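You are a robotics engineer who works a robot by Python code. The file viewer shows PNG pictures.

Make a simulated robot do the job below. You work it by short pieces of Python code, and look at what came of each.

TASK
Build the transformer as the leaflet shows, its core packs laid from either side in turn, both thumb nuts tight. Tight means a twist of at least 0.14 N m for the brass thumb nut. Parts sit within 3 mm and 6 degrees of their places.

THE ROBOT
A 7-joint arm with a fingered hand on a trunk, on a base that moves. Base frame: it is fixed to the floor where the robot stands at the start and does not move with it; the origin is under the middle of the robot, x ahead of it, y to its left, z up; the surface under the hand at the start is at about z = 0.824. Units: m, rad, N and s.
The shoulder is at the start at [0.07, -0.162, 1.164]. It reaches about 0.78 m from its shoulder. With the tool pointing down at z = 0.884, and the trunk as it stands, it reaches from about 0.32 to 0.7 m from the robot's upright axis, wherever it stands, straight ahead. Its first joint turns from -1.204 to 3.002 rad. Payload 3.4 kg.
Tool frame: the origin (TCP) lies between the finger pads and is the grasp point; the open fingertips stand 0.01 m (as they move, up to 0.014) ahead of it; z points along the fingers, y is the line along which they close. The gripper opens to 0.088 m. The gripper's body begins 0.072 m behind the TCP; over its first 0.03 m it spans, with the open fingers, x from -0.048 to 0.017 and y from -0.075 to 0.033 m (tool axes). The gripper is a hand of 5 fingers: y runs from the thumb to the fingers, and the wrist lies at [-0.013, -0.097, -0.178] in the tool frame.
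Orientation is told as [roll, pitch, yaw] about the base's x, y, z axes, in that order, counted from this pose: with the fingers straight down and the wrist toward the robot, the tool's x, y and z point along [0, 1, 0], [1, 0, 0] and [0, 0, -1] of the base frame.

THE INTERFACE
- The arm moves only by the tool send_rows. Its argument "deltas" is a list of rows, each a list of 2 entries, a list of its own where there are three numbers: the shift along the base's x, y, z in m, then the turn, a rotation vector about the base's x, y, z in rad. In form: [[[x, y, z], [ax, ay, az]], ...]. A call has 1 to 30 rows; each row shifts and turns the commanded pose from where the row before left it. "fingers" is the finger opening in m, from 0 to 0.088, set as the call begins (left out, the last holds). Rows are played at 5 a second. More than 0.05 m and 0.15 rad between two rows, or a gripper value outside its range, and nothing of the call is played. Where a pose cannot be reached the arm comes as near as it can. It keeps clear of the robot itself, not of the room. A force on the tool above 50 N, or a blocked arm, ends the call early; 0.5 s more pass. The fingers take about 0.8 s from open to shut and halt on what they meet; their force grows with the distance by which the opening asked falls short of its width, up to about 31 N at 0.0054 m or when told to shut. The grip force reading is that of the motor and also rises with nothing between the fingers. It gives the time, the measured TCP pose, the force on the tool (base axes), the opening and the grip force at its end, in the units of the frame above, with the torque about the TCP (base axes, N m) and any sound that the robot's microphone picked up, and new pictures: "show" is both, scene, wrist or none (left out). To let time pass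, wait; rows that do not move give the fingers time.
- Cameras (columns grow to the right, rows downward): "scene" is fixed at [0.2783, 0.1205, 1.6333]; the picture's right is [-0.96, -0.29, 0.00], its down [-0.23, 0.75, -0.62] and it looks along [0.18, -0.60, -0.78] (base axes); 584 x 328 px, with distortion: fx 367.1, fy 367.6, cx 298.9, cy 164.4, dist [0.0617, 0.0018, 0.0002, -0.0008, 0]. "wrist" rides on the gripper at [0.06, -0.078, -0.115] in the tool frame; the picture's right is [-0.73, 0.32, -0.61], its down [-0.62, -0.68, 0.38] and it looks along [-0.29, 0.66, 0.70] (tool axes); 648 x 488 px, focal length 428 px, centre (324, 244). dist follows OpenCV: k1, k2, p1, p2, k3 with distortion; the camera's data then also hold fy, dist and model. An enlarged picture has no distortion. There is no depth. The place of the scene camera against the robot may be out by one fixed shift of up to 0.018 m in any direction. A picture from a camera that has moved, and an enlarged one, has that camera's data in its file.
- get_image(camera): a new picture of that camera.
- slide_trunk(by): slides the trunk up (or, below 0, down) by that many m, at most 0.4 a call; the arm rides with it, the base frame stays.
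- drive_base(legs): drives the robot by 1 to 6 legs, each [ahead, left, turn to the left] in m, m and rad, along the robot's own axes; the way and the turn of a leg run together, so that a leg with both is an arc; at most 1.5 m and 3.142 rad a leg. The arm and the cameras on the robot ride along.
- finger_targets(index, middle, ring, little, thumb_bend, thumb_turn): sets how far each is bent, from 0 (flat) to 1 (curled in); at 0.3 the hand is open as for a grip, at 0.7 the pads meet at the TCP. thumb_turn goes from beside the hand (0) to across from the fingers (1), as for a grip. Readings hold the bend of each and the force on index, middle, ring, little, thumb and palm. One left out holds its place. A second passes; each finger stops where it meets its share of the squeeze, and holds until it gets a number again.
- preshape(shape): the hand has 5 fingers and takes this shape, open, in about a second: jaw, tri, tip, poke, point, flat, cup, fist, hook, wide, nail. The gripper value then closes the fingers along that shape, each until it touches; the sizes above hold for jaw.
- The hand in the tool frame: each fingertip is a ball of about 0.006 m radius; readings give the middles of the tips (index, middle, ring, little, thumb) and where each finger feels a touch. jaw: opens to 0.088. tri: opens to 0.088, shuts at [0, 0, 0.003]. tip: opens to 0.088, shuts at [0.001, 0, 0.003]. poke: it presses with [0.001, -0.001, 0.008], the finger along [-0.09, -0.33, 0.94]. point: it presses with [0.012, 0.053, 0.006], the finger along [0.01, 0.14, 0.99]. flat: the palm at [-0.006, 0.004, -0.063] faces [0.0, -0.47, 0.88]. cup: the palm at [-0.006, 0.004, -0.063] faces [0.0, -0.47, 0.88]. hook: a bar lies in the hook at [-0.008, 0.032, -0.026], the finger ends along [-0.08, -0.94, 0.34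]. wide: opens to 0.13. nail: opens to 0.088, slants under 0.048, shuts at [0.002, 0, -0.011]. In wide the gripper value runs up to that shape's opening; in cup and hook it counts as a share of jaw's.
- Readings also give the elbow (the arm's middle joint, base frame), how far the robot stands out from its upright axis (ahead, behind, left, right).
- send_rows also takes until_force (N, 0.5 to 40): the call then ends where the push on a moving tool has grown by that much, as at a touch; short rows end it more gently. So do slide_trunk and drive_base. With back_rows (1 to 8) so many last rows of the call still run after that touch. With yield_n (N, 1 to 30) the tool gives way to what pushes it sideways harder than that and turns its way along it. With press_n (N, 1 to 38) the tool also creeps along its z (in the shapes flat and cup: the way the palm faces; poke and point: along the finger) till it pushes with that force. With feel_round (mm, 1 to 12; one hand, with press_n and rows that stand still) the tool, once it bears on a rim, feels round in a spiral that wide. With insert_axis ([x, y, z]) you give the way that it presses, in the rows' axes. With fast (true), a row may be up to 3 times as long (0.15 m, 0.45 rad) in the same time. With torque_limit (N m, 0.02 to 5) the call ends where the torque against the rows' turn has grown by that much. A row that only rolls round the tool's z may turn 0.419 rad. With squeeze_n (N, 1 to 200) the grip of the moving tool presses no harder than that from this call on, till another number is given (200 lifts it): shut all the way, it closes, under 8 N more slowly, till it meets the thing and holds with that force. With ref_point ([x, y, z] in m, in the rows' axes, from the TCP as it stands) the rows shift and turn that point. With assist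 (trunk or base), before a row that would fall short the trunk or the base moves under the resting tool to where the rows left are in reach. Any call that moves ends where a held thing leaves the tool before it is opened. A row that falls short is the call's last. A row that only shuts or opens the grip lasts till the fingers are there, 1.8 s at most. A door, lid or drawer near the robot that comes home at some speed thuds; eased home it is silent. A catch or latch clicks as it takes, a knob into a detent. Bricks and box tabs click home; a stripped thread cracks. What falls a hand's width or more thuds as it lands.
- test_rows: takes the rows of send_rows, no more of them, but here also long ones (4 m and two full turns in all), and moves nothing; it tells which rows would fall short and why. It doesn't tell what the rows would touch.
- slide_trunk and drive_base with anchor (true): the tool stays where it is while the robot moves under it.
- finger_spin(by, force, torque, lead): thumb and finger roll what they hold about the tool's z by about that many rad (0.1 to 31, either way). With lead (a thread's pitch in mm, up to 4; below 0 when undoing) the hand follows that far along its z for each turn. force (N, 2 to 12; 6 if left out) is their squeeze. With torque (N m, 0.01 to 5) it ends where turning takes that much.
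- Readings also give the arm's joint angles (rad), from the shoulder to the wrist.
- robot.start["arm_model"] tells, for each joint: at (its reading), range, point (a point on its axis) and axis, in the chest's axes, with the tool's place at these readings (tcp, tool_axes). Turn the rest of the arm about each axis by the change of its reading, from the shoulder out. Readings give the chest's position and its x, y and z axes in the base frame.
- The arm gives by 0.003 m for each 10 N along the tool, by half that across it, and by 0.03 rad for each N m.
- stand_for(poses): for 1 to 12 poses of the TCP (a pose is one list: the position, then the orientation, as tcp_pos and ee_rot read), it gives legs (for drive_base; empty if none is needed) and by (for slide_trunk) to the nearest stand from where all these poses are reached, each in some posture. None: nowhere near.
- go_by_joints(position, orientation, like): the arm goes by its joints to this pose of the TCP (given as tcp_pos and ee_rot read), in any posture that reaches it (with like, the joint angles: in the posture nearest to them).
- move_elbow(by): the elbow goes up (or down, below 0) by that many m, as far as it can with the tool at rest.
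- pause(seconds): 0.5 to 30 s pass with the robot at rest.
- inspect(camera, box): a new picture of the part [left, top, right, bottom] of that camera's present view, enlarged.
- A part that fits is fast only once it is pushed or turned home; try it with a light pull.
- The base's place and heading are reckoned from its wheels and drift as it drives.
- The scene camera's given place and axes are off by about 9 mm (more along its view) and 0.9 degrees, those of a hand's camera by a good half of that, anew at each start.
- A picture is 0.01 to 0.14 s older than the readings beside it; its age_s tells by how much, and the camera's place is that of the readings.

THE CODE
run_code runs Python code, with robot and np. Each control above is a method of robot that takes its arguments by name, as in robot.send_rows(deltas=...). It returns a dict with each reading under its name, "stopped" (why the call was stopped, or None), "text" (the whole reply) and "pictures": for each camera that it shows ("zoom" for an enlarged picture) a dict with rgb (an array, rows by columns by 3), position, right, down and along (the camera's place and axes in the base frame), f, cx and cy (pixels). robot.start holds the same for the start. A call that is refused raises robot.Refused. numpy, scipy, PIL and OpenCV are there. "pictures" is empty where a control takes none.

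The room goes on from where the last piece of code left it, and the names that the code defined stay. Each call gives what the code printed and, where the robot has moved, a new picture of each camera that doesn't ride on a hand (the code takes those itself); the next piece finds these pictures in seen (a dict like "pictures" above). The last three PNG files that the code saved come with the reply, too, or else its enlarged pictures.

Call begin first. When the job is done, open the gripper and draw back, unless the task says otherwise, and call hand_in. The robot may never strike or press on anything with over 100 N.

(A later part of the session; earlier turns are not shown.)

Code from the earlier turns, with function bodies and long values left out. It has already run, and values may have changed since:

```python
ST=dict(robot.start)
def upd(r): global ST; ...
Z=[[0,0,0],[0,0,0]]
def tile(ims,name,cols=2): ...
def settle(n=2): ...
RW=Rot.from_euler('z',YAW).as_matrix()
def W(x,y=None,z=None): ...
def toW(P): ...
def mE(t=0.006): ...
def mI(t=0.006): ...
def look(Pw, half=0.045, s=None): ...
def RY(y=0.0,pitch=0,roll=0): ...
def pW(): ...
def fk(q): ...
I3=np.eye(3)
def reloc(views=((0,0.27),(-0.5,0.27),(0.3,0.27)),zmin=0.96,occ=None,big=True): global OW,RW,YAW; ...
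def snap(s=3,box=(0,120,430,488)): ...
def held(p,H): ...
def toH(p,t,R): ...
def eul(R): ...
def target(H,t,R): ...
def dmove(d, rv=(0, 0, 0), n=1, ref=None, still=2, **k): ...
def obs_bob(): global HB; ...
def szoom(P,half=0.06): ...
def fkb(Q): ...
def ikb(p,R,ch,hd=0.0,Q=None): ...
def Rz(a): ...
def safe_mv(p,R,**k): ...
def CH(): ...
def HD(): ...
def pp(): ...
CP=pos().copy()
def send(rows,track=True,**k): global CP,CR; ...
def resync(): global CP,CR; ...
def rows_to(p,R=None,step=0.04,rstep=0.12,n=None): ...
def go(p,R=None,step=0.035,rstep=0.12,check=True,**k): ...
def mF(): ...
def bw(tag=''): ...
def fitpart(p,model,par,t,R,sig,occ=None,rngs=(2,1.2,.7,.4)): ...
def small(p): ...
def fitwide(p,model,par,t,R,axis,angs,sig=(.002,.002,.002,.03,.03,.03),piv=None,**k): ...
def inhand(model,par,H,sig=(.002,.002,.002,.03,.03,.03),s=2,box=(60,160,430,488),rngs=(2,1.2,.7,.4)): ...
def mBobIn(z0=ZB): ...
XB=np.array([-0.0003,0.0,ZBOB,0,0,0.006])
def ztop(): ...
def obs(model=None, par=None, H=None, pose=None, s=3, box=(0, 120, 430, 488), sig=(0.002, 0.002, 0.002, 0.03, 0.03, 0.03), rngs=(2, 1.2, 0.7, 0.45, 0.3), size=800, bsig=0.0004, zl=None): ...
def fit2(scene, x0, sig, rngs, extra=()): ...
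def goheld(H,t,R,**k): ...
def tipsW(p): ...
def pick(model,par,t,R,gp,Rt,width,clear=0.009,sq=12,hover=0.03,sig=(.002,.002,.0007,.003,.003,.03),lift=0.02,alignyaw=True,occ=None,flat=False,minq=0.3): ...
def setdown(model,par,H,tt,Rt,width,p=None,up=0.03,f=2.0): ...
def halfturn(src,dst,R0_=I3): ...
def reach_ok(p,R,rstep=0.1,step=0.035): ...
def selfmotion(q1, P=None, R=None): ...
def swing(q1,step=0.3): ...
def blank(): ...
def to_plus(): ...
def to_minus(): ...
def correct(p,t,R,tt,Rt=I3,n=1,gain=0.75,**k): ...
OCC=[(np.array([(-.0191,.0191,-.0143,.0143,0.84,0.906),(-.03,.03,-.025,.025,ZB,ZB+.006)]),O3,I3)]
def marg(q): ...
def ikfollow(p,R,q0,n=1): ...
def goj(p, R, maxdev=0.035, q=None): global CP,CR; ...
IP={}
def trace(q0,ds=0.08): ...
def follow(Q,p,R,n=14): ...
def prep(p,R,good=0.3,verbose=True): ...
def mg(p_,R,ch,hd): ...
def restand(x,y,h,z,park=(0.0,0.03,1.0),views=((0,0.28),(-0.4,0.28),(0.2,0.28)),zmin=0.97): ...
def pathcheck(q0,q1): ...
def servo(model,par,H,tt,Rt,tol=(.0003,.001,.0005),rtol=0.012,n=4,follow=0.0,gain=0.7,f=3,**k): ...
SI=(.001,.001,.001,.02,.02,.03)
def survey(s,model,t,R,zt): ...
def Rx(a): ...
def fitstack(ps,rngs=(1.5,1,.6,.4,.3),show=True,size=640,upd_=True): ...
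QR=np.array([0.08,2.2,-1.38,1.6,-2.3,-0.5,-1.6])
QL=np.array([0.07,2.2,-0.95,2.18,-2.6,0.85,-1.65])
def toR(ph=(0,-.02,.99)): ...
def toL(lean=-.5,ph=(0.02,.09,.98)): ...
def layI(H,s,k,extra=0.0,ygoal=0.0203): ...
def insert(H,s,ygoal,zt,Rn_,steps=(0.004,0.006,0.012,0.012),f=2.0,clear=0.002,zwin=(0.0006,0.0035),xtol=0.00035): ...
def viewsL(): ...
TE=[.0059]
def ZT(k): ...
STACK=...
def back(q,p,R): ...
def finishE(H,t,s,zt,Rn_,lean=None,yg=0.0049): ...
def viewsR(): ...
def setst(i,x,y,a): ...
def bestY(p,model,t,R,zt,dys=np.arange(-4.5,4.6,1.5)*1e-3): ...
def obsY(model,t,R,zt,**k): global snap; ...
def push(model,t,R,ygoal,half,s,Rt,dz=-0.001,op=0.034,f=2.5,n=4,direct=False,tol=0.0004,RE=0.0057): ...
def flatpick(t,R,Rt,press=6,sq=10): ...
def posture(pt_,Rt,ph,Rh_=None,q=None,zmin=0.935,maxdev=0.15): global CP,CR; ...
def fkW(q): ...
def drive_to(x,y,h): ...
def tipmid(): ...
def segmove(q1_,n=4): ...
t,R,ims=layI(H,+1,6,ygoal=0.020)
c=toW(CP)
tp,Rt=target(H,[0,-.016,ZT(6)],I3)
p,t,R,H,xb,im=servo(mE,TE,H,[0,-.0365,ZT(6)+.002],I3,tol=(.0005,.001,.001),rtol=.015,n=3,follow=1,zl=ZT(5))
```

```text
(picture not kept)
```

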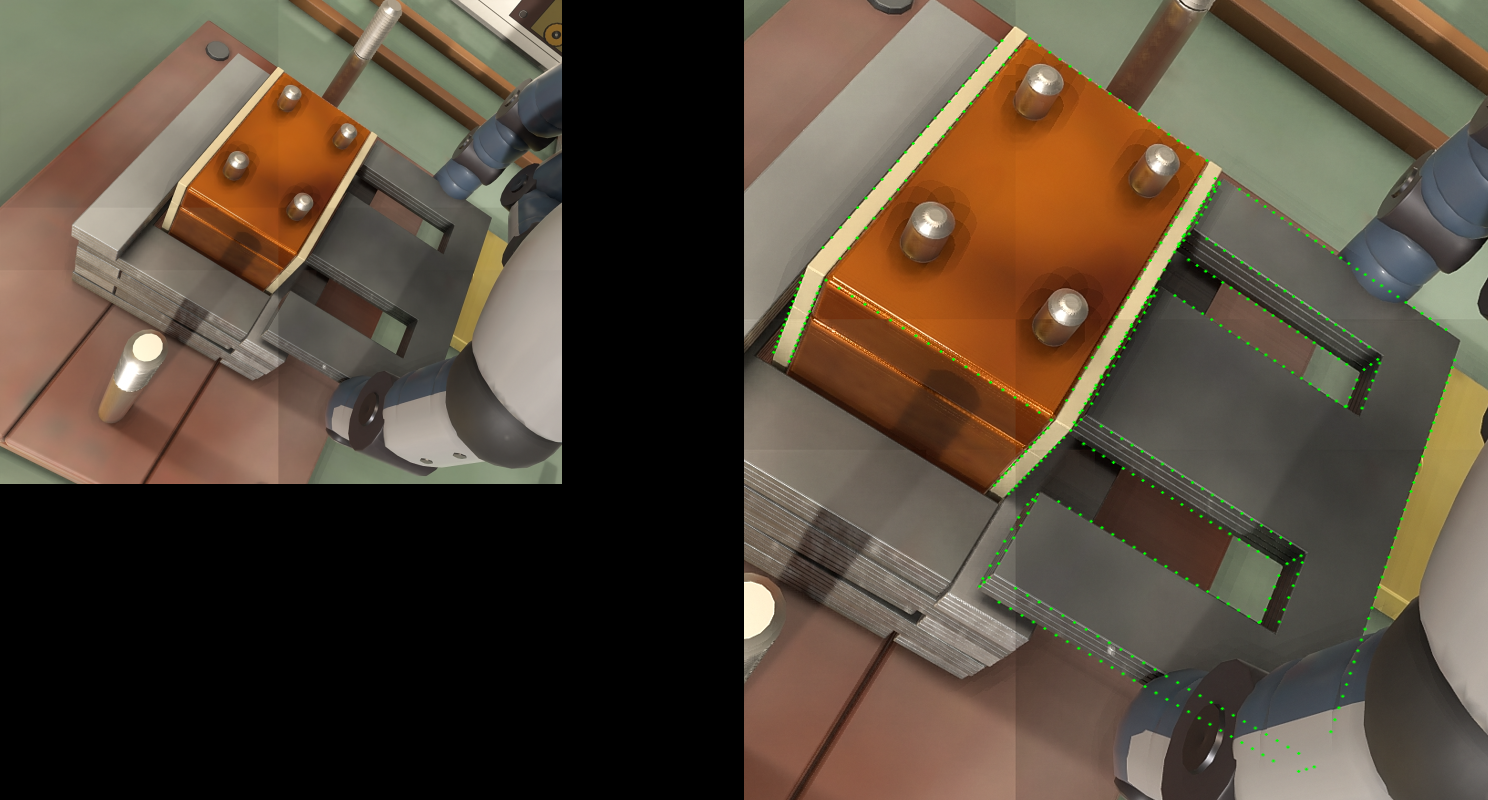

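```python
blank()
ok,(p,t,R,H,xb,im)=insert(H,-1,-.016,ZT(6),I3); print(ok); bw()
tile([small(p),im],'a.png')
```

```text
cam [ 0.2 -0.1  0.1] bob [-0.75 -0.54] -0.0 [(202, 258), (144, 144), (196, 198)] part [ -0.42 -36.97 887.1 ] [-0.0112 -0.0016 -0.0024]
cam [ 0.2 -0.2 -0.2] bob [-0.77 -0.53] -0.0 [(196, 254), (144, 144), (168, 185)] part [ -1.07 -36.79 886.71] [-0.0103 -0.0001 -0.002 ]
cam [ 0.9  1.1 -0.5] bob [-0.8  -0.54] -0.0 [(204, 260), (142, 142), (150, 155)] part [ -0.89 -33.24 887.12] [-0.0117 -0.0013 -0.0021]
cam [0.4 0.2 0.4] bob [-0.82 -0.56] -0.0 [(212, 263), (141, 141), (129, 134)] part [ -0.76 -27.47 887.56] [-0.0151 -0.0026 -0.0011]
cam [ 0.8  0.2 -0. ] bob [-0.79 -0.56] -0.0 [(197, 257), (161, 162), (87, 91)] part [ -0.8  -15.6  886.17] [-0.0218  0.0033 -0.0024]
True
 W [ -1.1 -21.1 886.7] [0.145 0.003 0.002] F [-0.   0.5 -0.7] w 0.0541 g 12.3  touch: [[-0.0006, 0.0301, 0.003], -, -, -, [0.0005, -0.0299, 0.003]]
at 1082 s; pictures: scene, z.png, a.png
```

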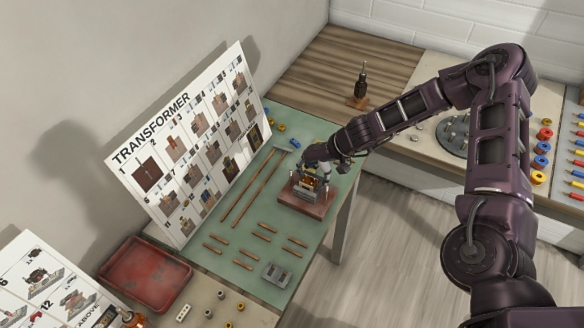

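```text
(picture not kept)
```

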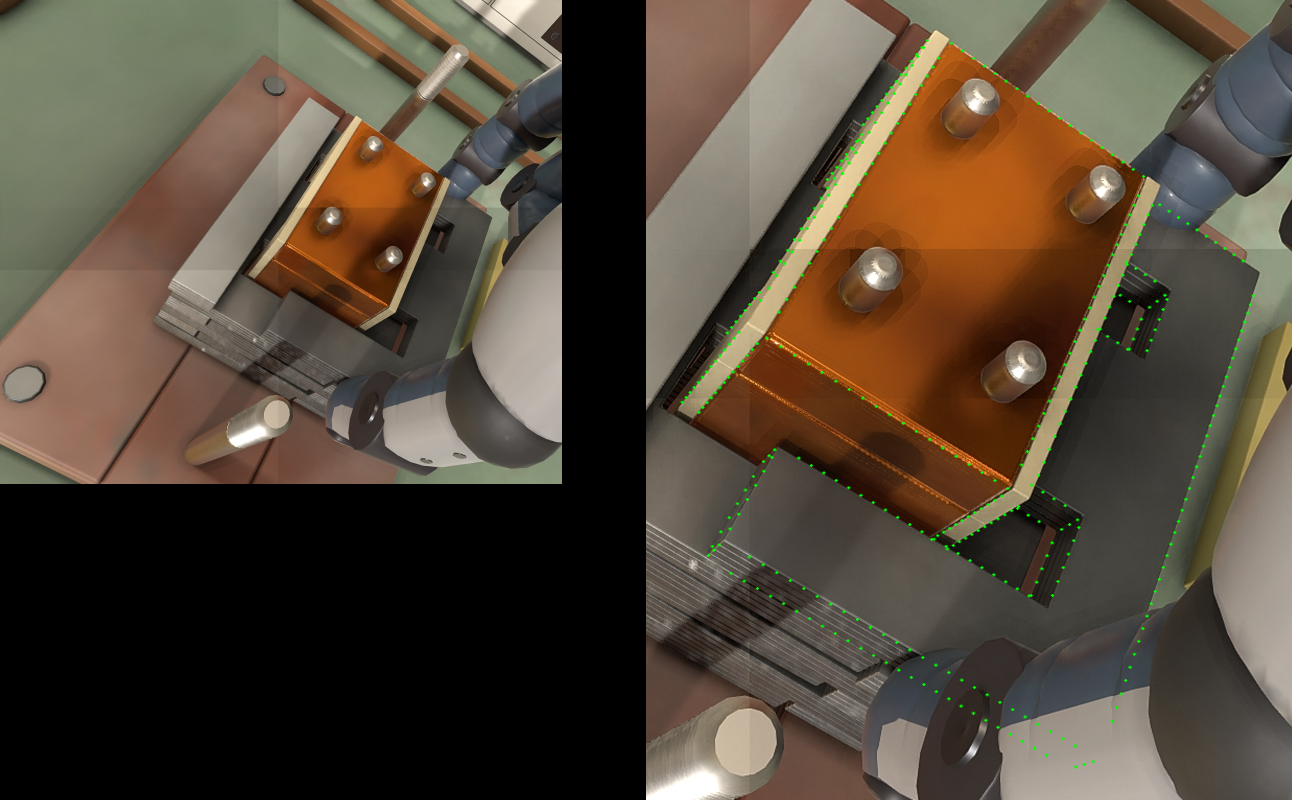

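```python
blank()
t,R,im=finishE(H,t,-1,ZT(6),I3,yg=0.0051); bw()
STACK.append((*mE(*TE),np.array([t[0],t[1],ZT(6)]),R))
ims=fitstack(viewsR(),rngs=(1.2,.8,.5,.3))
tile([im]+ims,'a.png',3)
```

```text
down W [ -0.8 -22.1 885.5] [0.145 0.003 0.002] F [ 2.  -0.6 -0.8] w 0.0537 g 11.9  touch: [[-0.0009, 0.0299, 0.0028], -, -, -, [0.0002, -0.0299, 0.0036]]
cam [ 0.7  0.4 -0.3] bob [-0.67 -0.5 ] 0.0 [(219, 253), (126, 133), (132, 134)] part [ -0.83 -16.1  884.38] [-0.0002 -0.002   0.0004]
   tips z [-1.7, -0.5] gap 4.6 need 11.0
cam [ 0. -0.  0.] bob [-0.84 -0.5 ] -0.001 [(224, 277), (133, 133), (84, 84)] part [ -0.6   -5.98 884.4 ] [-0.0004 -0.0001 -0.0059]
   tips z [-1.7, -1.5] gap 0.0 need 0.9
cam [1.1 0.1 0.6] bob [-0.52 -0.51] 0.0 [(207, 254), (119, 134), (73, 92)] part [ -0.25  -5.05 884.29] [-0.0001 -0.0002 -0.0117]
   tips z [-1.1, -0.1] gap -0.2 need -0.1
 W [  0.3 -47.3 908.5] [0.143 0.004 0.001] F [ 0.1  0.3 -0. ] w 0.0328 g 0.1 
bobbin [ -0.7  -0.6 840.   -1.9   1.4  -0. ] thickness 5.8
E [ -0.4   5.9 854.9] -3.141 [(30, 34), (89, 106)]
I [ -0.1 -19.6 854.9] -0.006 [(62, 66), (8, 9)]
E [ -0.4  -4.7 860.9] -0.01 [(84, 97), (29, 40)]
I [ -0.1  20.4 860.9] -0.009 [(2, 2), (53, 64)]
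I [ -0.9 -19.8 866.8] -0.006 [(73, 76), (10, 14)]
E [ -0.1   5.5 866.8] -3.135 [(16, 17), (61, 90)]
I [ -0.3  20.5 872.8] 0.008 [(0, 2), (65, 76)]
E [ -0.7  -4.9 872.8] -0.009 [(89, 98), (34, 40)]
I [ -1.5 -20.  878.7] -0.007 [(72, 76), (14, 14)]
E [ -0.3   5.1 878.7] 3.138 [(26, 28), (53, 59)]
I [ -1.2  21.2 884.7] 0.0 [(31, 38), (108, 111)]
E [ -0.6  -5.1 884.7] -0.007 [(148, 157), (137, 156)]
at 1097 s; pictures: scene, z.png, a.png
```

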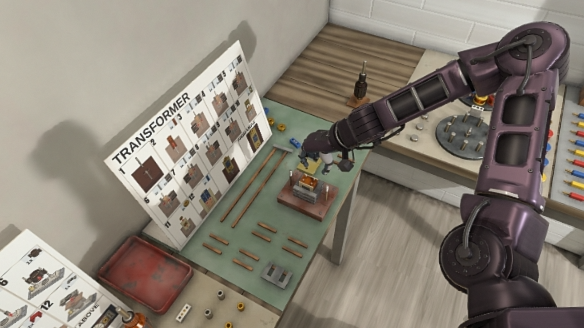

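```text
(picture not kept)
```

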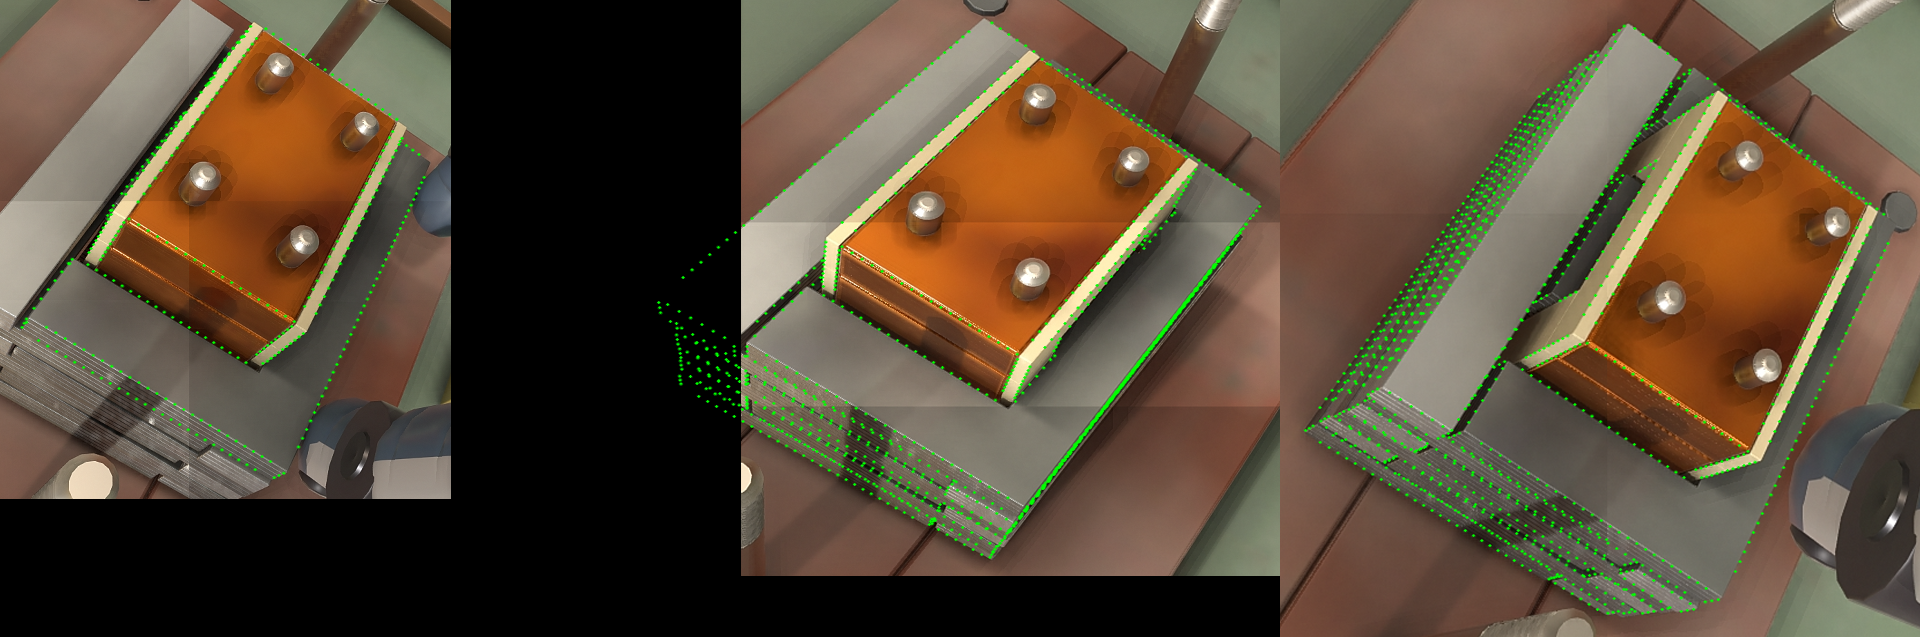

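```python
blank()
t5,R5=IP['I5']; R5=Rz(eul(R5)[2]); Rt=RY(eul(R5)[2],0,0.08)
print(mg([.138,-.11,.84],Rt,CH(),HD()))
go([.03,-.08,.97],RY(0,0,.05)); go([.125,-.11,.93],Rt); print(ST['joint angles'])
print(prep([.138,-.11,.84],Rt))
p,t,R,H,im=pick(mI,TE,t5,R5,[0,0,-.0027],Rt,0.06,clear=0.006,sq=10,sig=(.003,.003,.0007,.003,.003,.05))
tile([small(p),im],'a.png')
```

```text
0.23
UNREACH [ 0.125 -0.11   0.93 ] would fall short: row 3, 4 (row 3: joint 7 at its end (1 is at the shoulder); short by 0.023 m and 0.017 rad; another posture of the arm reaches the last pose; with assist the robot looks for a place from which the rows are in reach)
Traceback (most recent call last):
  File "code166", line 5, in <module>
    go([.03,-.08,.97],RY(0,0,.05)); go([.125,-.11,.93],Rt); print(ST['joint angles'])
                                    ~~^^^^^^^^^^^^^^^^^^^^
  File "code52", line 25, in go
    if 'every row' not in s: print('UNREACH',np.round(p,3),s); raise RuntimeError('unreachable')
                                                               ^^^^^^^^^^^^^^^^^^^^^^^^^^^^^^^^^
RuntimeError: unreachable
at 1098 s; pictures: scene, z.png
```

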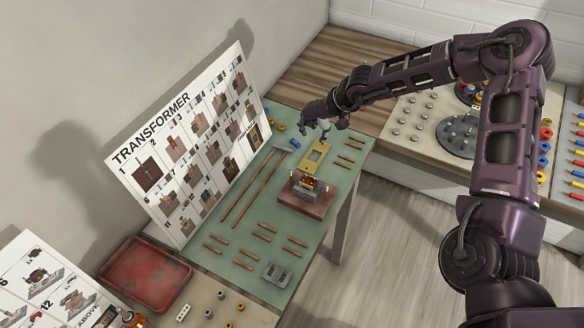

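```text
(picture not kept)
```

```python
blank()
print(ST['joint angles'])
r=upd(robot.slide_trunk(by=1.11-CH()[2],anchor=True)); resync(); print(r['stopped'],ST['joint angles'],CH())
q,m=ikfollow(W(.138,-.11,.84),Rt,QR,n=2); print(np.round(q,2),m)
qh=back(q,W(.10,-.11,.96),Rt); print(np.round(qh,2),np.round(pathcheck(np.array(ST['joint angles']),qh),3))
print(reach_ok([.125,-.11,.93],Rt))
```

```text
[0.646, 2.194, -1.278, 1.833, -1.285, 0.34, -2.894]
None [0.696, 2.244, -1.199, 1.827, -1.215, 0.471, -2.95] [-0.0137 -0.0157  1.112 ]
[-0.73  1.99 -0.63  1.1  -2.35 -0.48 -1.42] 0.41804871562910384
[-0.34  2.28 -1.07  1.37 -2.3  -0.61 -1.4 ] [0.948 0.071 0.075 1.252]
(False, 'would fall short: row 3, 4 (row 3: joint 7 at its end (1 is at the shoulder); short by 0.026 m and 0.017 rad; another posture of the arm reaches the last pose; with assist the robot looks for a place from which the rows are in reach)')
at 1099 s; pictures: scene, z.png
```

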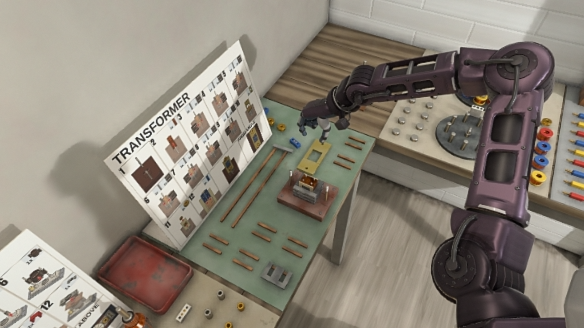

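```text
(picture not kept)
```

```python
blank()
qh=back(q,W(.07,-.11,.975),Rt); print(np.round(qh,2),np.round(pathcheck(np.array(ST['joint angles']),qh),3))
assert segmove(qh,4)
go([.13,-.11,.92],Rt); print(ST['joint angles'])
p,t,R,H,im=pick(mI,TE,t5,R5,[0,0,-.0027],Rt,0.06,clear=0.006,sq=10,sig=(.003,.003,.0007,.003,.003,.05))
tile([small(p),im],'a.png')
```

```text
[-0.22  2.35 -1.17  1.49 -2.28 -0.6  -1.47] [0.961 0.099 0.068 1.252]
0.25 [ 0.06  -0.13   0.985] [0.487, 2.281, -1.19, 1.752, -1.487, 0.22, -2.583] None 0.02
0.5 [ 0.085 -0.145  0.997] [0.257, 2.306, -1.185, 1.67, -1.719, -0.051, -2.253] None 0.04
0.75 [ 0.092 -0.132  0.994] [0.002, 2.335, -1.178, 1.585, -2.007, -0.335, -1.843] None 0.01
1.0 [ 0.071 -0.11   0.974] [-0.22, 2.363, -1.171, 1.501, -2.283, -0.6, -1.468] None 0.01
[-0.483, 2.189, -0.935, 1.237, -2.304, -0.583, -1.377]
seen [ 135.8 -109.1  837. ] [-0.     -0.0011  0.0769] [(100, 111)]
off [ 0.3  0.5 -2.8] [(103, 111)]
off [ 0.4 -0.7 -0.9] [(99, 111)]
off [-0.9  0.5  0.2] [(98, 111)]
off [ 0.   0.  -0.1] [(100, 111)]
shut W [ 135.  -109.4  837.3] [0.081 0.001 0.071] F [-0.1 -0.  -0.1] w 0.0544 g 10.2  touch: [[0.0004, 0.0287, 0.0038], -, -, -, [-0.0002, -0.0304, 0.0022]]
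lifted W [ 135.2 -110.5  857.2] [0.081 0.001 0.071] F [ 0.3  0.2 -0.6] w 0.0565 g 10.5  touch: [[0.0004, 0.0287, 0.0027], -, -, -, [0.0, -0.0304, 0.0035]]
[0.0, 0.032, 0.0029] [0.0004, -0.0356, 0.0029]
in hand [-0.2  0.3  0.4] at [ 135.  -110.5  857.2] [-0.0118 -0.0106  0.0718] [(79, 111)]
at 1117 s; pictures: scene, z.png, a.png
```

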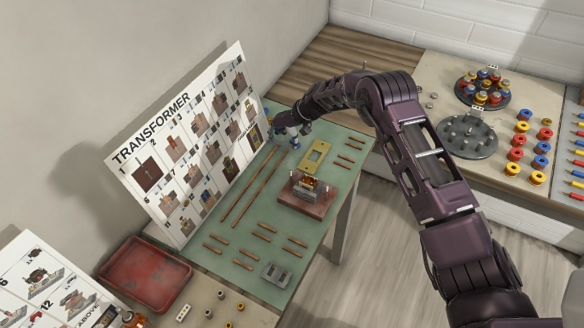

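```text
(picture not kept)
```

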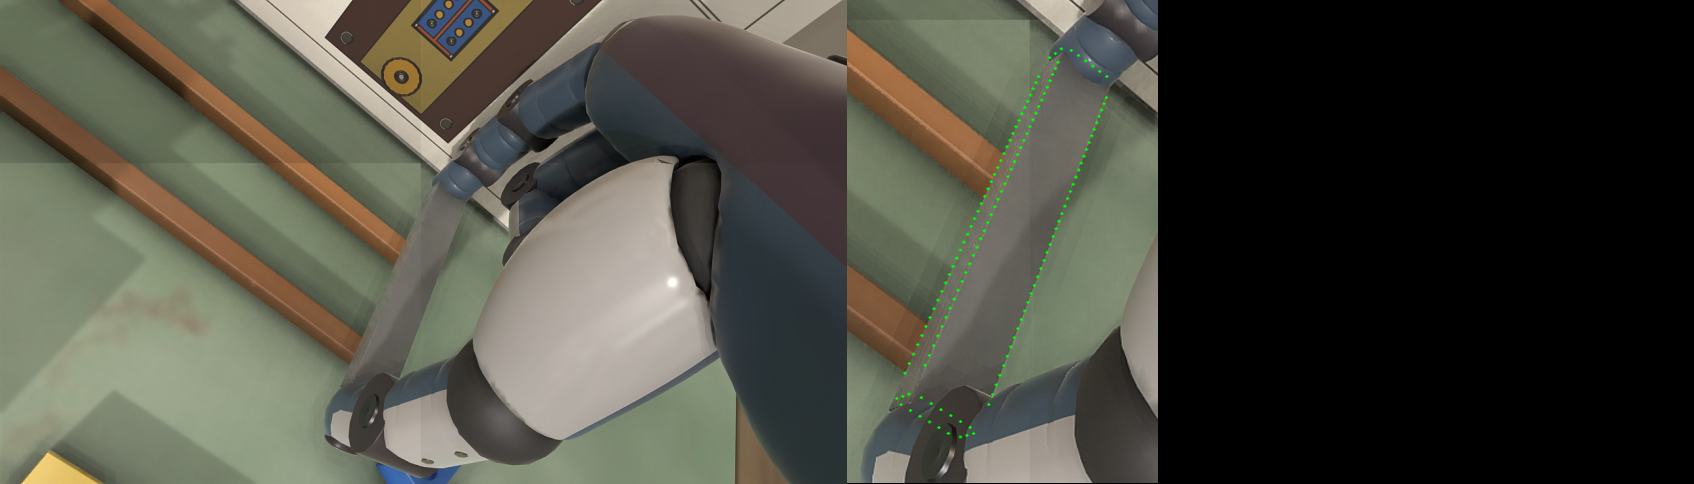

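```python
blank()
p=snap(3,(60,160,430,488)); t,R=held(p,H)
for a in np.arange(-0.8,0.81,0.2):
    o=fitwide(p,mI,TE,t,R,R[:,0],[a],piv=t+[0,0,-.003],sig=(.002,.002,.002,.1,.03,.03),rngs=(2,1.2,.7,.4)); print(round(a,1),np.round(o[0]*1000,1),eul(o[1]),o[2])
o=fitwide(p,mI,TE,t,R,R[:,0],np.arange(-0.8,0.81,0.2),piv=t+[0,0,-.003],sig=(.002,.002,.002,.1,.03,.03),rngs=(2,1.2,.7,.4))
pz=look(t,0.035)
tile([np.asarray(pz['rgb']).astype(np.uint8),o[3]],'a.png')
```

```text
-0.8 [ 134.2 -108.8  855.6] [-0.7897 -0.015   0.0737] [(57, 111)]
-0.6 [ 134.8 -110.4  856.2] [-0.4288 -0.0157  0.0736] [(71, 112)]
-0.4 [ 134.8 -110.4  856.2] [-0.4264 -0.0091  0.0707] [(72, 112)]
-0.2 [ 134.9 -109.2  859.5] [-0.1178 -0.0152  0.0738] [(77, 111)]
-0.0 [ 135.  -110.9  856.4] [ 0.0317 -0.0171  0.0748] [(84, 111)]
0.2 [ 134.6 -111.   856.3] [ 0.035  -0.0093  0.0719] [(84, 111)]
0.4 [ 135.3 -111.4  857.5] [ 0.3455 -0.0102  0.0716] [(57, 111)]
0.6 [ 133.8 -111.1  858.7] [ 0.4031 -0.006   0.0699] [(56, 111)]
0.8 [ 135.1 -112.1  857.8] [0.5477 0.0074 0.0624] [(46, 111)]
at 1117 s; pictures: z.png, a.png
```

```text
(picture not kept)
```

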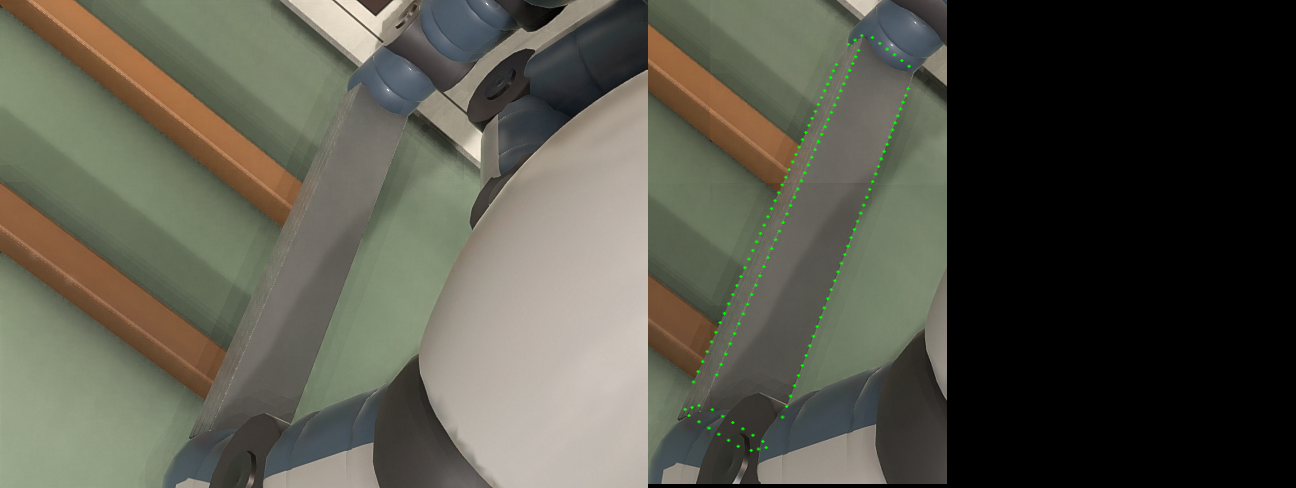

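```python
blank()
H=toH(p,o[0],o[1]); t,R=o[0],o[1]; H=(H[0]+[0,-.001,0],H[1])
goheld(H,[.12,-.11,.92],R,step=0.02)
goheld(H,[0,-.06,.925],I3,step=0.025); print(ST['joint angles'])
tp,Rt=target(H,[0,-.02,ZT(7)],I3); print(prep(tp,RW@Rt))
goheld(H,[0,-.035,ZT(7)+.014],I3,step=0.012); print(ST['joint angles']); bw()
p,t,R,H,xb,im=obs(mI,TE,H,sig=SI,zl=ZT(6),rngs=(3,2,1.2,.7,.45,.3))
tile([small(p),im],'a.png')
```

```text
[0.159, 2.375, -1.227, 1.981, -2.176, -0.11, -1.784]
prep: now 0.29 best 0.3 k 3 [ 0.37  2.21 -1.22  2.08 -2.4   0.19 -1.64]
0.300287013729306
[0.328, 2.274, -1.216, 2.046, -2.203, 0.103, -1.827]
 W [  1.5 -35.2 907.1] [ 0.052  0.02  -0.002] F [-0.1 -0.2 -0.5] w 0.0539 g 9.9  touch: [[-0.0005, 0.0293, 0.0028], -, -, -, [0.0012, -0.0312, 0.0029]]
cam [0.5 0.3 0.3] bob [-0.77 -0.53] -0.0 [(229, 299), (146, 155), (84, 85)] part [  1.12 -34.33 905.85] [-0.0242 -0.0024 -0.0217]
at 1122 s; pictures: scene, z.png, a.png
```

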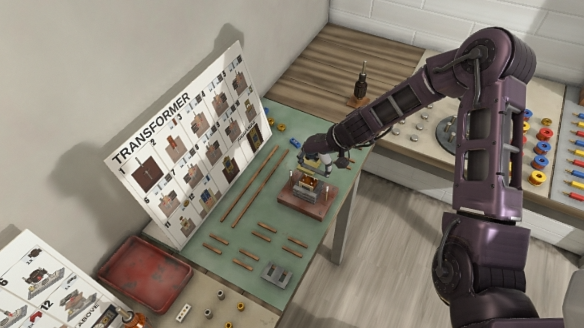

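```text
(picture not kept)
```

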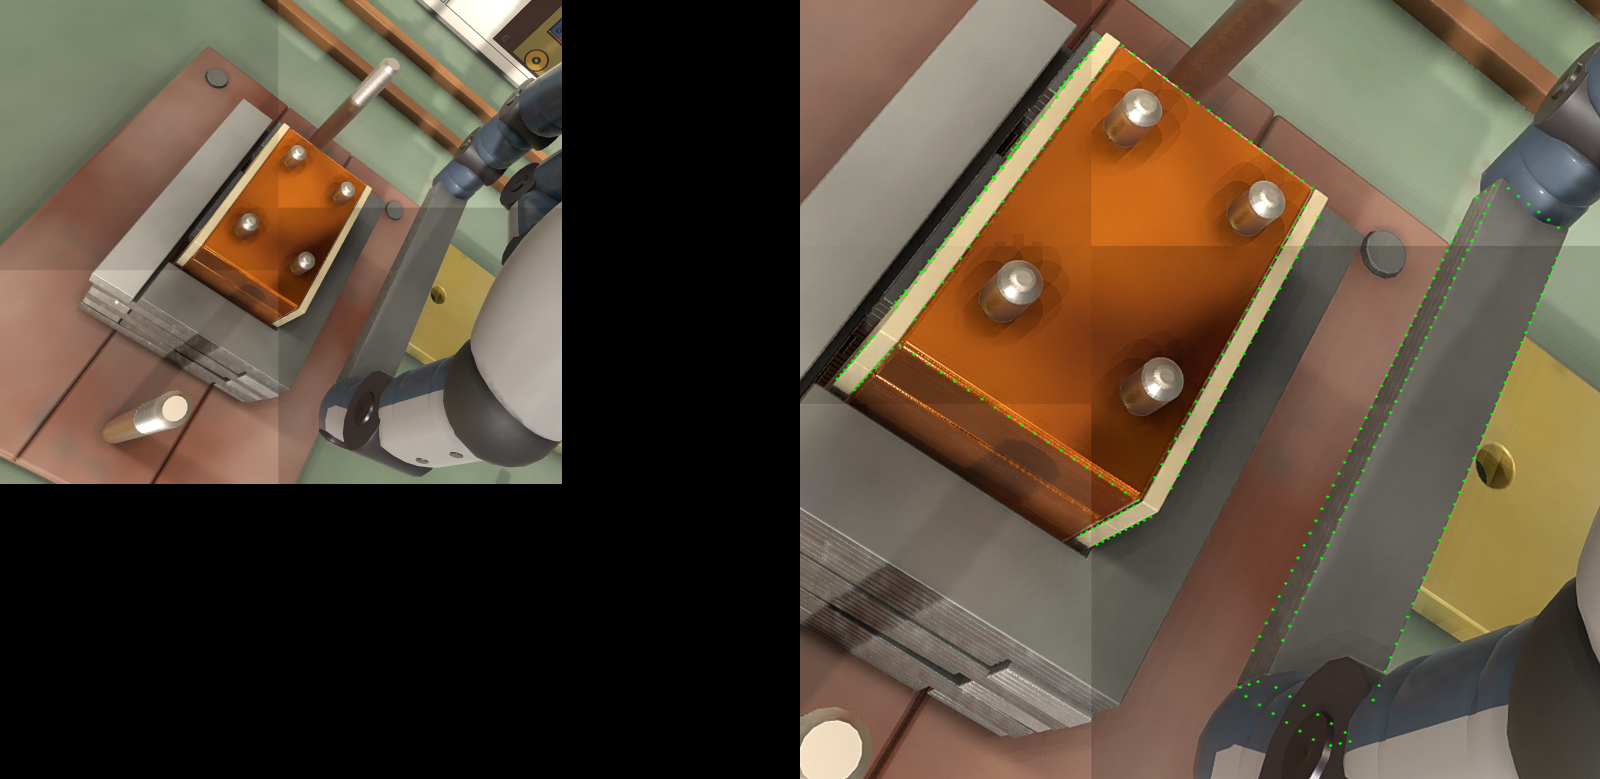

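```python
blank()
t,R,ims=layI(H,-1,7,ygoal=0.0203)
tile(ims,'a.png')
```

```text
[0.332, 2.26, -1.225, 2.047, -2.21, 0.079, -1.838]
cam [-0.2 -0.9  0.5] bob [-0.75 -0.51] -0.0 [(212, 270), (153, 155), (84, 85)] part [  0.27 -28.66 901.69] [-0.0151  0.0012  0.0173]
cam [ 0.3 -0.4 -0.6] bob [-0.71 -0.49] -0.001 [(238, 302), (154, 154), (40, 40)] part [ -0.24 -21.57 893.53] [-0.0002  0.0067  0.0072]
cam [ 0.9  0.  -0.5] bob [-0.76 -0.5 ] -0.001 [(227, 306), (154, 154), (39, 41)] part [ -1.29 -21.24 894.55] [-0.0005  0.0141  0.0391]
cam [ 0.7  0.4 -0.4] bob [-0.65 -0.52] -0.001 [(236, 300), (147, 155), (37, 38)] part [  0.28 -20.93 894.35] [ 0.0051 -0.0023 -0.0026]
cam [ 0.2  0.2 -0.4] bob [-0.65 -0.53] -0.001 [(231, 302), (148, 154), (38, 38)] part [ -0.58 -21.07 894.01] [ 0.0125 -0.004  -0.0184]
 W [ -1.4 -21.9 895.4] [ 0.086  0.007 -0.022] F [-0.3  0.2  0.4] w 0.0532 g 10.5  touch: [[0.0003, 0.0294, 0.0027], -, -, -, [0.0006, -0.0306, 0.0017]]
down W [ -0.5 -21.5 891.9] [ 0.084  0.007 -0.022] F [-0.4  0.4 -0.3] w 0.0532 g 9.7  touch: [[0.0, 0.0287, 0.0031], -, -, -, [0.0011, -0.031, 0.0019]]
cam [ 0.1  0.2 -0.4] bob [-0.59 -0.2 ] -0.008 [(241, 300), (148, 149), (38, 38)] part [ -0.82 -20.61 890.65] [ 0.0119 -0.0026 -0.0184]
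cam [ 0.3  0.6 -0.4] bob [-0.65 -0.15] -0.007 [(264, 333), (134, 134), (53, 59)] part [ -1.6  -20.17 890.38] [ 0.0001  0.0001 -0.017 ]
at 1132 s; pictures: scene, z.png, a.png
```

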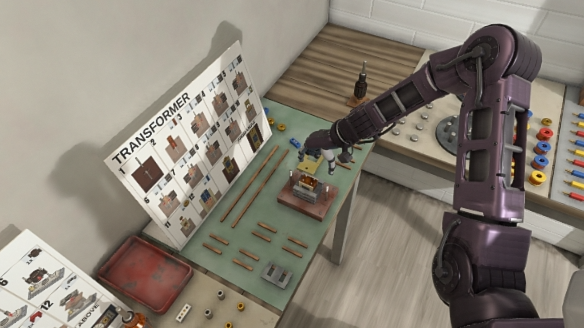

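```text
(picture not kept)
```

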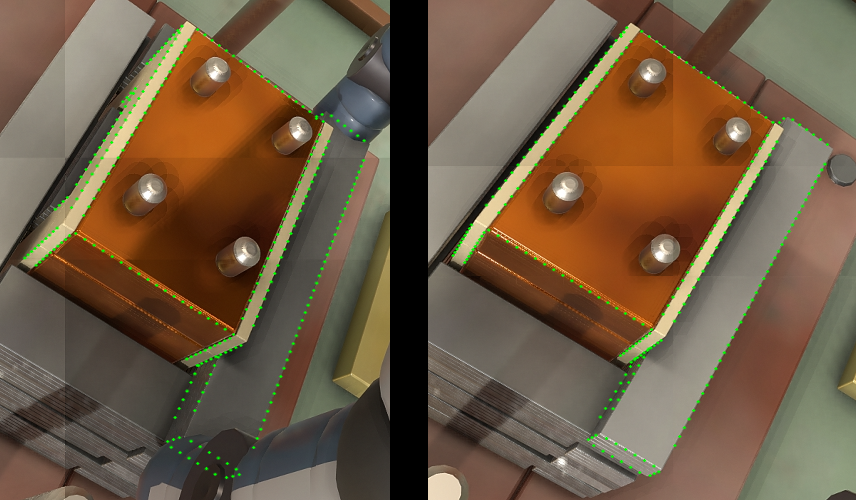

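```python
blank()
STACK.append((*mI(*TE),np.array([t[0],t[1],ZT(7)]),Rz(eul(R)[2]))); XB[[0,1,5]]=[-.00065,-.00015,-.007]
ims=fitstack(viewsR(),rngs=(1.2,.8,.5,.3),size=800)
tile(ims,'a.png',2)
```

```text
bobbin [ -0.5  -0.3 840.   -1.4   1.3  -6.4] thickness 5.8
E [ -0.4   4.9 854.9] -3.138 [(24, 30), (73, 102)]
I [ -0.1 -19.6 854.9] -0.006 [(50, 55), (7, 9)]
E [ -0.5  -4.7 860.9] -0.017 [(72, 80), (37, 44)]
I [ -0.1  19.4 860.9] -0.018 [(2, 2), (44, 59)]
I [ -1.  -19.8 866.8] -0.016 [(38, 44), (8, 14)]
E [ -0.1   4.6 866.8] -3.133 [(20, 22), (72, 94)]
I [ -0.4  19.3 872.8] 0.003 [(0, 2), (38, 45)]
E [ -0.6  -4.8 872.8] -0.024 [(58, 64), (30, 38)]
I [ -1.5 -20.2 878.7] -0.01 [(75, 76), (14, 14)]
E [ -0.3   5.1 878.7] 3.138 [(26, 32), (55, 68)]
I [ -1.2  21.2 884.7] 0.001 [(30, 38), (109, 111)]
E [ -0.6  -5.1 884.7] -0.005 [(92, 108), (102, 117)]
I [ -1.7 -20.4 890.6] -0.016 [(98, 112), (61, 63)]
at 1135 s; pictures: scene, z.png, a.png
```

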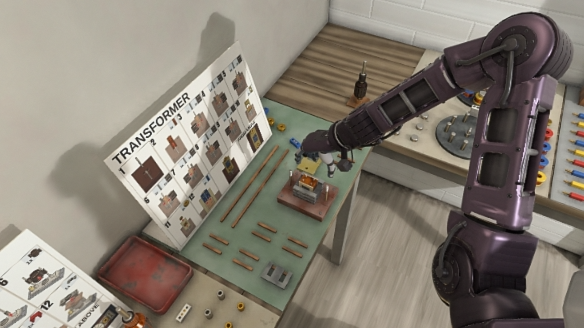

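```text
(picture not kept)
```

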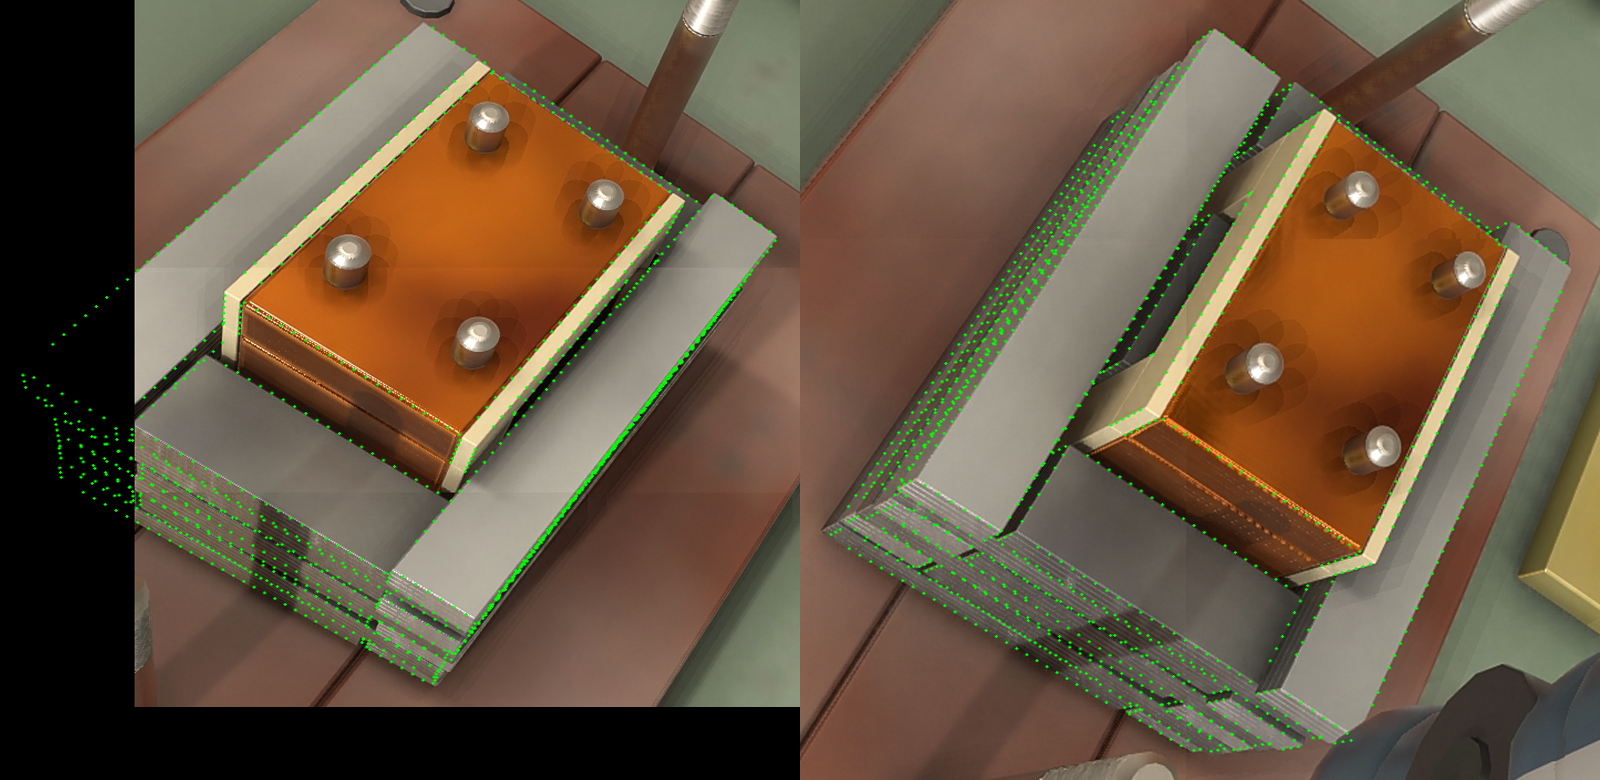

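```python
blank()
send([Z]*3,fingers=0.069)
Rt=RY(0,0,.08); tI=STACK[-1][2].copy(); RI=STACK[-1][3]
ft=np.array(ST['fingertips']); print(ft[0],ft[4])
tcp=tI+[0,0,-.0018]-RW.T@Rt@tipmid()
go(tcp+[0,-.004,.035],Rt,step=0.02); go(tcp+[0,0,.012],Rt,step=0.01); go(tcp,Rt,step=0.004,until_force=2); settle(1); bw()
for i in range(5):
    p,t,R,_,xb,im=obs(mI,TE,pose=(tI,RI),sig=(.001,.0006,.0003,.003,.003,.015),zl=ZT(6),rngs=(1.5,1,.6,.4,.3),size=600); tI=np.array([t[0],t[1],ZT(7)]); RI=Rz(eul(R)[2])
    tp=tipsW(p); gap=(t[0]-.03)-tp[1,0]-0.0057; need=-0.0003-t[0]; print('  tips',np.round((tp-t)*1000,1).tolist(),'gap',round(gap*1000,1),'need',round(need*1000,1))
    if need<0.0004 or i==4: break
    d=max(gap,0)+need*0.6
    r=dmove([d,0,0],n=max(2,int(d/0.001)),until_force=1.5); settle(1); tI[0]+=need*0.4
    if r['stopped']: bw('stop')
dmove([-0.002,0,0]); dmove([0,-.004,.025],n=3)
tile([im],'a.png')
```

```text
[0.0001 0.041  0.0027] [-0.0004 -0.0415  0.0015]
 W [ -1.1 -19.5 891.4] [0.076 0.    0.   ] F [-0.2 -0.1  0. ] w 0.0674 g 0.0 
cam [0.6 0.2 0.2] bob [-0.72 -0.17] -0.008 [(211, 294), (155, 155), (55, 55)] part [ -1.62 -20.42 890.66] [ 0.0003 -0.0006 -0.0148]
  tips [[41.2, 0.8, -1.1], [-41.3, 0.1, -0.0]] gap 5.6 need 1.3
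cam [ 1.5 -0.4 -1.3] bob [-0.55 -0.16] -0.008 [(231, 269), (152, 155), (48, 48)] part [  0.14 -20.34 890.61] [ 0.0003 -0.0001 -0.0159]
  tips [[45.7, 0.6, -1.5], [-36.8, -0.1, -0.5]] gap 1.1 need -0.4
at 1143 s; pictures: scene, z.png, a.png
```

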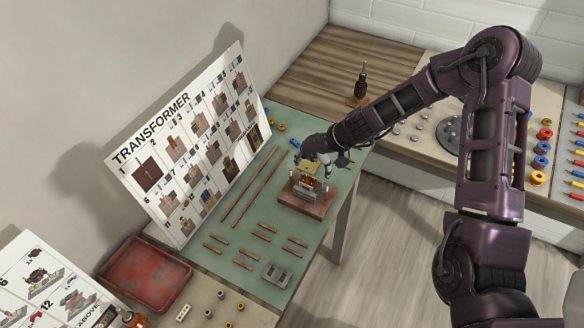

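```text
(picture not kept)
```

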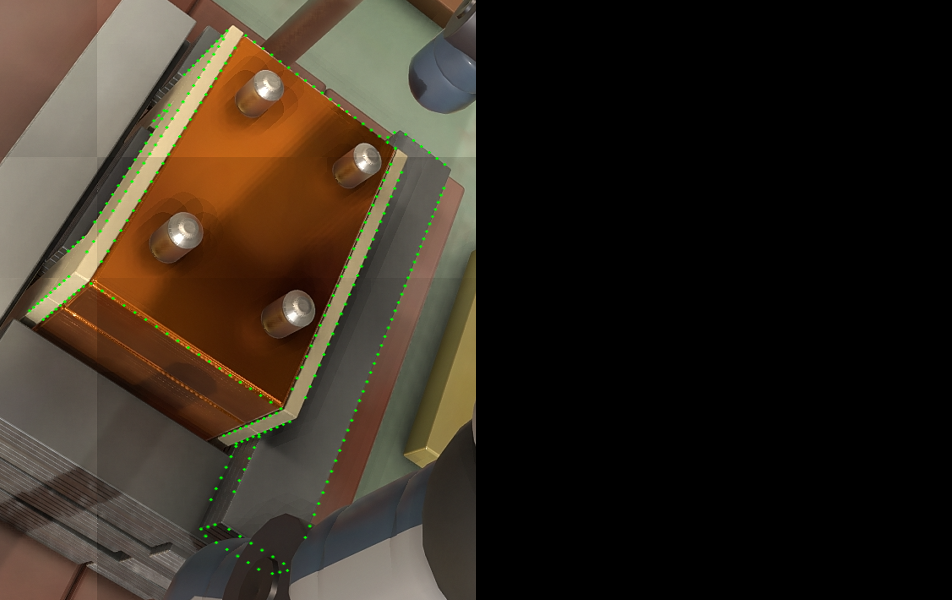

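```python
blank()
setst(len(STACK)-1,tI[0],tI[1],eul(RI)[2]); XB[[0,1,5]]=[-.0006,-.0002,-.007]
go([0,-.03,.97],RY(0),step=0.03)
P_=[((-.0345,.225,.84),RY(0,0,-.15)),((-.03,.22,.90),RY(0,0,-.15)),((0,.045,.893),RY(0,0,-.15)),((0,.02,.893),RY(0,0,-.15)),((0,.035,.883),RY(0,0,-.3))]
res=[]
for x in (-0.04,-0.01,0.02):
  for y in (0.1,0.15,0.2):
    for h in (0.15,0.35):
      for z in (1.08,1.13,1.18):
        ms=[ikb(W(p_),R_,np.array([x,y,z]),h,Q=np.array([QL,QR],float)) for p_,R_ in P_]
        res.append((round(min(m for q,m in ms),2),x,y,h,z,[round(m,2) for q,m in ms],[round(q[5],1) for q,m in ms]))
for r_ in sorted(res,reverse=True)[:12]: print(r_)
```

```text
(np.float64(0.39), -0.04, 0.2, 0.15, 1.13, [np.float64(0.39), np.float64(0.44), np.float64(0.4), np.float64(0.42), np.float64(0.54)], [np.float64(1.0), np.float64(0.8), np.float64(-0.1), np.float64(-0.2), np.float64(0.2)])
(np.float64(0.34), -0.04, 0.2, 0.35, 1.08, [np.float64(0.38), np.float64(0.38), np.float64(0.34), np.float64(0.38), np.float64(0.38)], [np.float64(0.7), np.float64(0.6), np.float64(-0.3), np.float64(-0.4), np.float64(-0.0)])
(np.float64(0.32), -0.01, 0.2, 0.15, 1.13, [np.float64(0.32), np.float64(0.34), np.float64(0.45), np.float64(0.45), np.float64(0.56)], [np.float64(0.9), np.float64(0.8), np.float64(-0.0), np.float64(-0.2), np.float64(0.2)])
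(np.float64(0.3), -0.04, 0.2, 0.35, 1.13, [np.float64(0.3), np.float64(0.4), np.float64(0.49), np.float64(0.51), np.float64(0.54)], [np.float64(0.8), np.float64(0.6), np.float64(-0.2), np.float64(-0.3), np.float64(0.1)])
(np.float64(0.28), -0.01, 0.2, 0.35, 1.08, [np.float64(0.28), np.float64(0.28), np.float64(0.33), np.float64(0.36), np.float64(0.36)], [np.float64(0.7), np.float64(0.6), np.float64(-0.2), np.float64(-0.3), np.float64(0.0)])
(np.float64(0.28), -0.01, 0.2, 0.15, 1.08, [np.float64(0.32), np.float64(0.32), np.float64(0.28), np.float64(0.3), np.float64(0.35)], [np.float64(0.8), np.float64(0.7), np.float64(-0.2), np.float64(-0.3), np.float64(0.1)])
(np.float64(0.27), -0.04, 0.15, 0.35, 1.13, [np.float64(0.27), np.float64(0.28), np.float64(0.47), np.float64(0.47), np.float64(0.51)], [np.float64(1.0), np.float64(0.8), np.float64(0.1), np.float64(-0.0), np.float64(0.4)])
(np.float64(0.26), -0.04, 0.2, 0.15, 1.18, [np.float64(0.26), np.float64(0.43), np.float64(0.55), np.float64(0.48), np.float64(0.65)], [np.float64(1.0), np.float64(1.0), np.float64(-0.0), np.float64(-0.1), np.float64(0.3)])
(np.float64(0.26), -0.04, 0.2, 0.15, 1.08, [np.float64(0.42), np.float64(0.42), np.float64(0.26), np.float64(0.29), np.float64(0.3)], [np.float64(0.9), np.float64(0.7), np.float64(-0.2), np.float64(-0.3), np.float64(0.0)])
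(np.float64(0.26), -0.04, 0.15, 0.35, 1.08, [np.float64(0.27), np.float64(0.26), np.float64(0.29), np.float64(0.31), np.float64(0.37)], [np.float64(0.9), np.float64(0.8), np.float64(-0.1), np.float64(-0.2), np.float64(0.2)])
(np.float64(0.25), -0.01, 0.2, 0.35, 1.13, [np.float64(0.25), np.float64(0.3), np.float64(0.47), np.float64(0.49), np.float64(0.52)], [np.float64(0.8), np.float64(0.7), np.float64(-0.1), np.float64(-0.2), np.float64(0.2)])
(np.float64(0.25), -0.04, 0.1, 0.15, 1.08, [np.float64(0.26), np.float64(0.25), np.float64(0.43), np.float64(0.35), np.float64(0.51)], [np.float64(1.0), np.float64(1.0), np.float64(0.4), np.float64(0.2), np.float64(0.6)])
at 1144 s; pictures: scene, z.png
```

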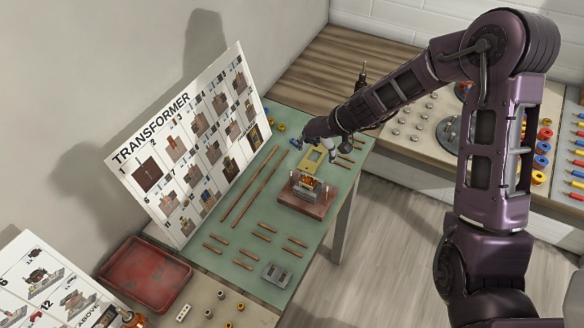

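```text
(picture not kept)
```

```python
blank()
go([0,-.06,1.0],RY(0))
drive_to(-0.03,0.17,0.25)
r=upd(robot.slide_trunk(by=1.13-CH()[2])); resync(); print(CH(),pW())
go([0,.04,1.0],RY(0)); print(ST['joint angles'])
ims=reloc(views=((0,0.28),(-0.4,0.28),(0.2,0.28)),zmin=0.97,occ=OCC+[(s[1],s[2],s[3]) for s in STACK]); resync(); print(ST['joint angles'],CH())
tile(ims,'a.png',3)
```

```text
None [-0.0318, 0.1631, 0.25] [-0.083  0.066  1.001]
[-0.0295  0.1649  1.1316] [-0.08234835  0.06616376  1.0212    ]
[-0.127, 2.379, -1.035, 1.595, -2.573, -0.391, -1.286]
[ 0.76 -1.16 -1.23] [(263, 404), (246, 342), (296, 405)]
[ 0.05 -0.02  0.08] [(267, 398), (227, 340), (297, 404)]
[[ 0.3 -0.   0.3 -0.6 -1.1  0.1]
 [-0.1  0.  -0.1 -0.3 -0.8  0.8]
 [-0.1 -0.  -0.2  0.2 -0.2 -0.9]] [ 0.42241985 -0.37981462  0.        ] -0.18649789965188537
[-0.134, 2.231, -1.211, 1.285, -2.501, -0.757, -1.573] [-0.0296  0.1645  1.132 ]
at 1155 s; pictures: scene, z.png, a.png
```

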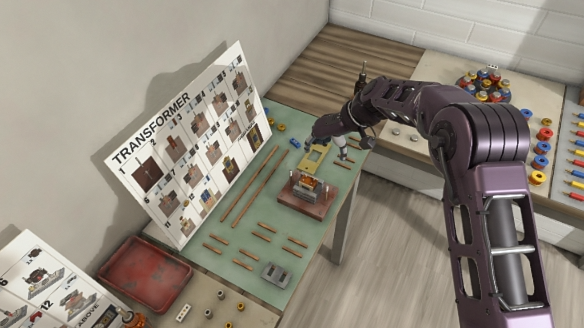

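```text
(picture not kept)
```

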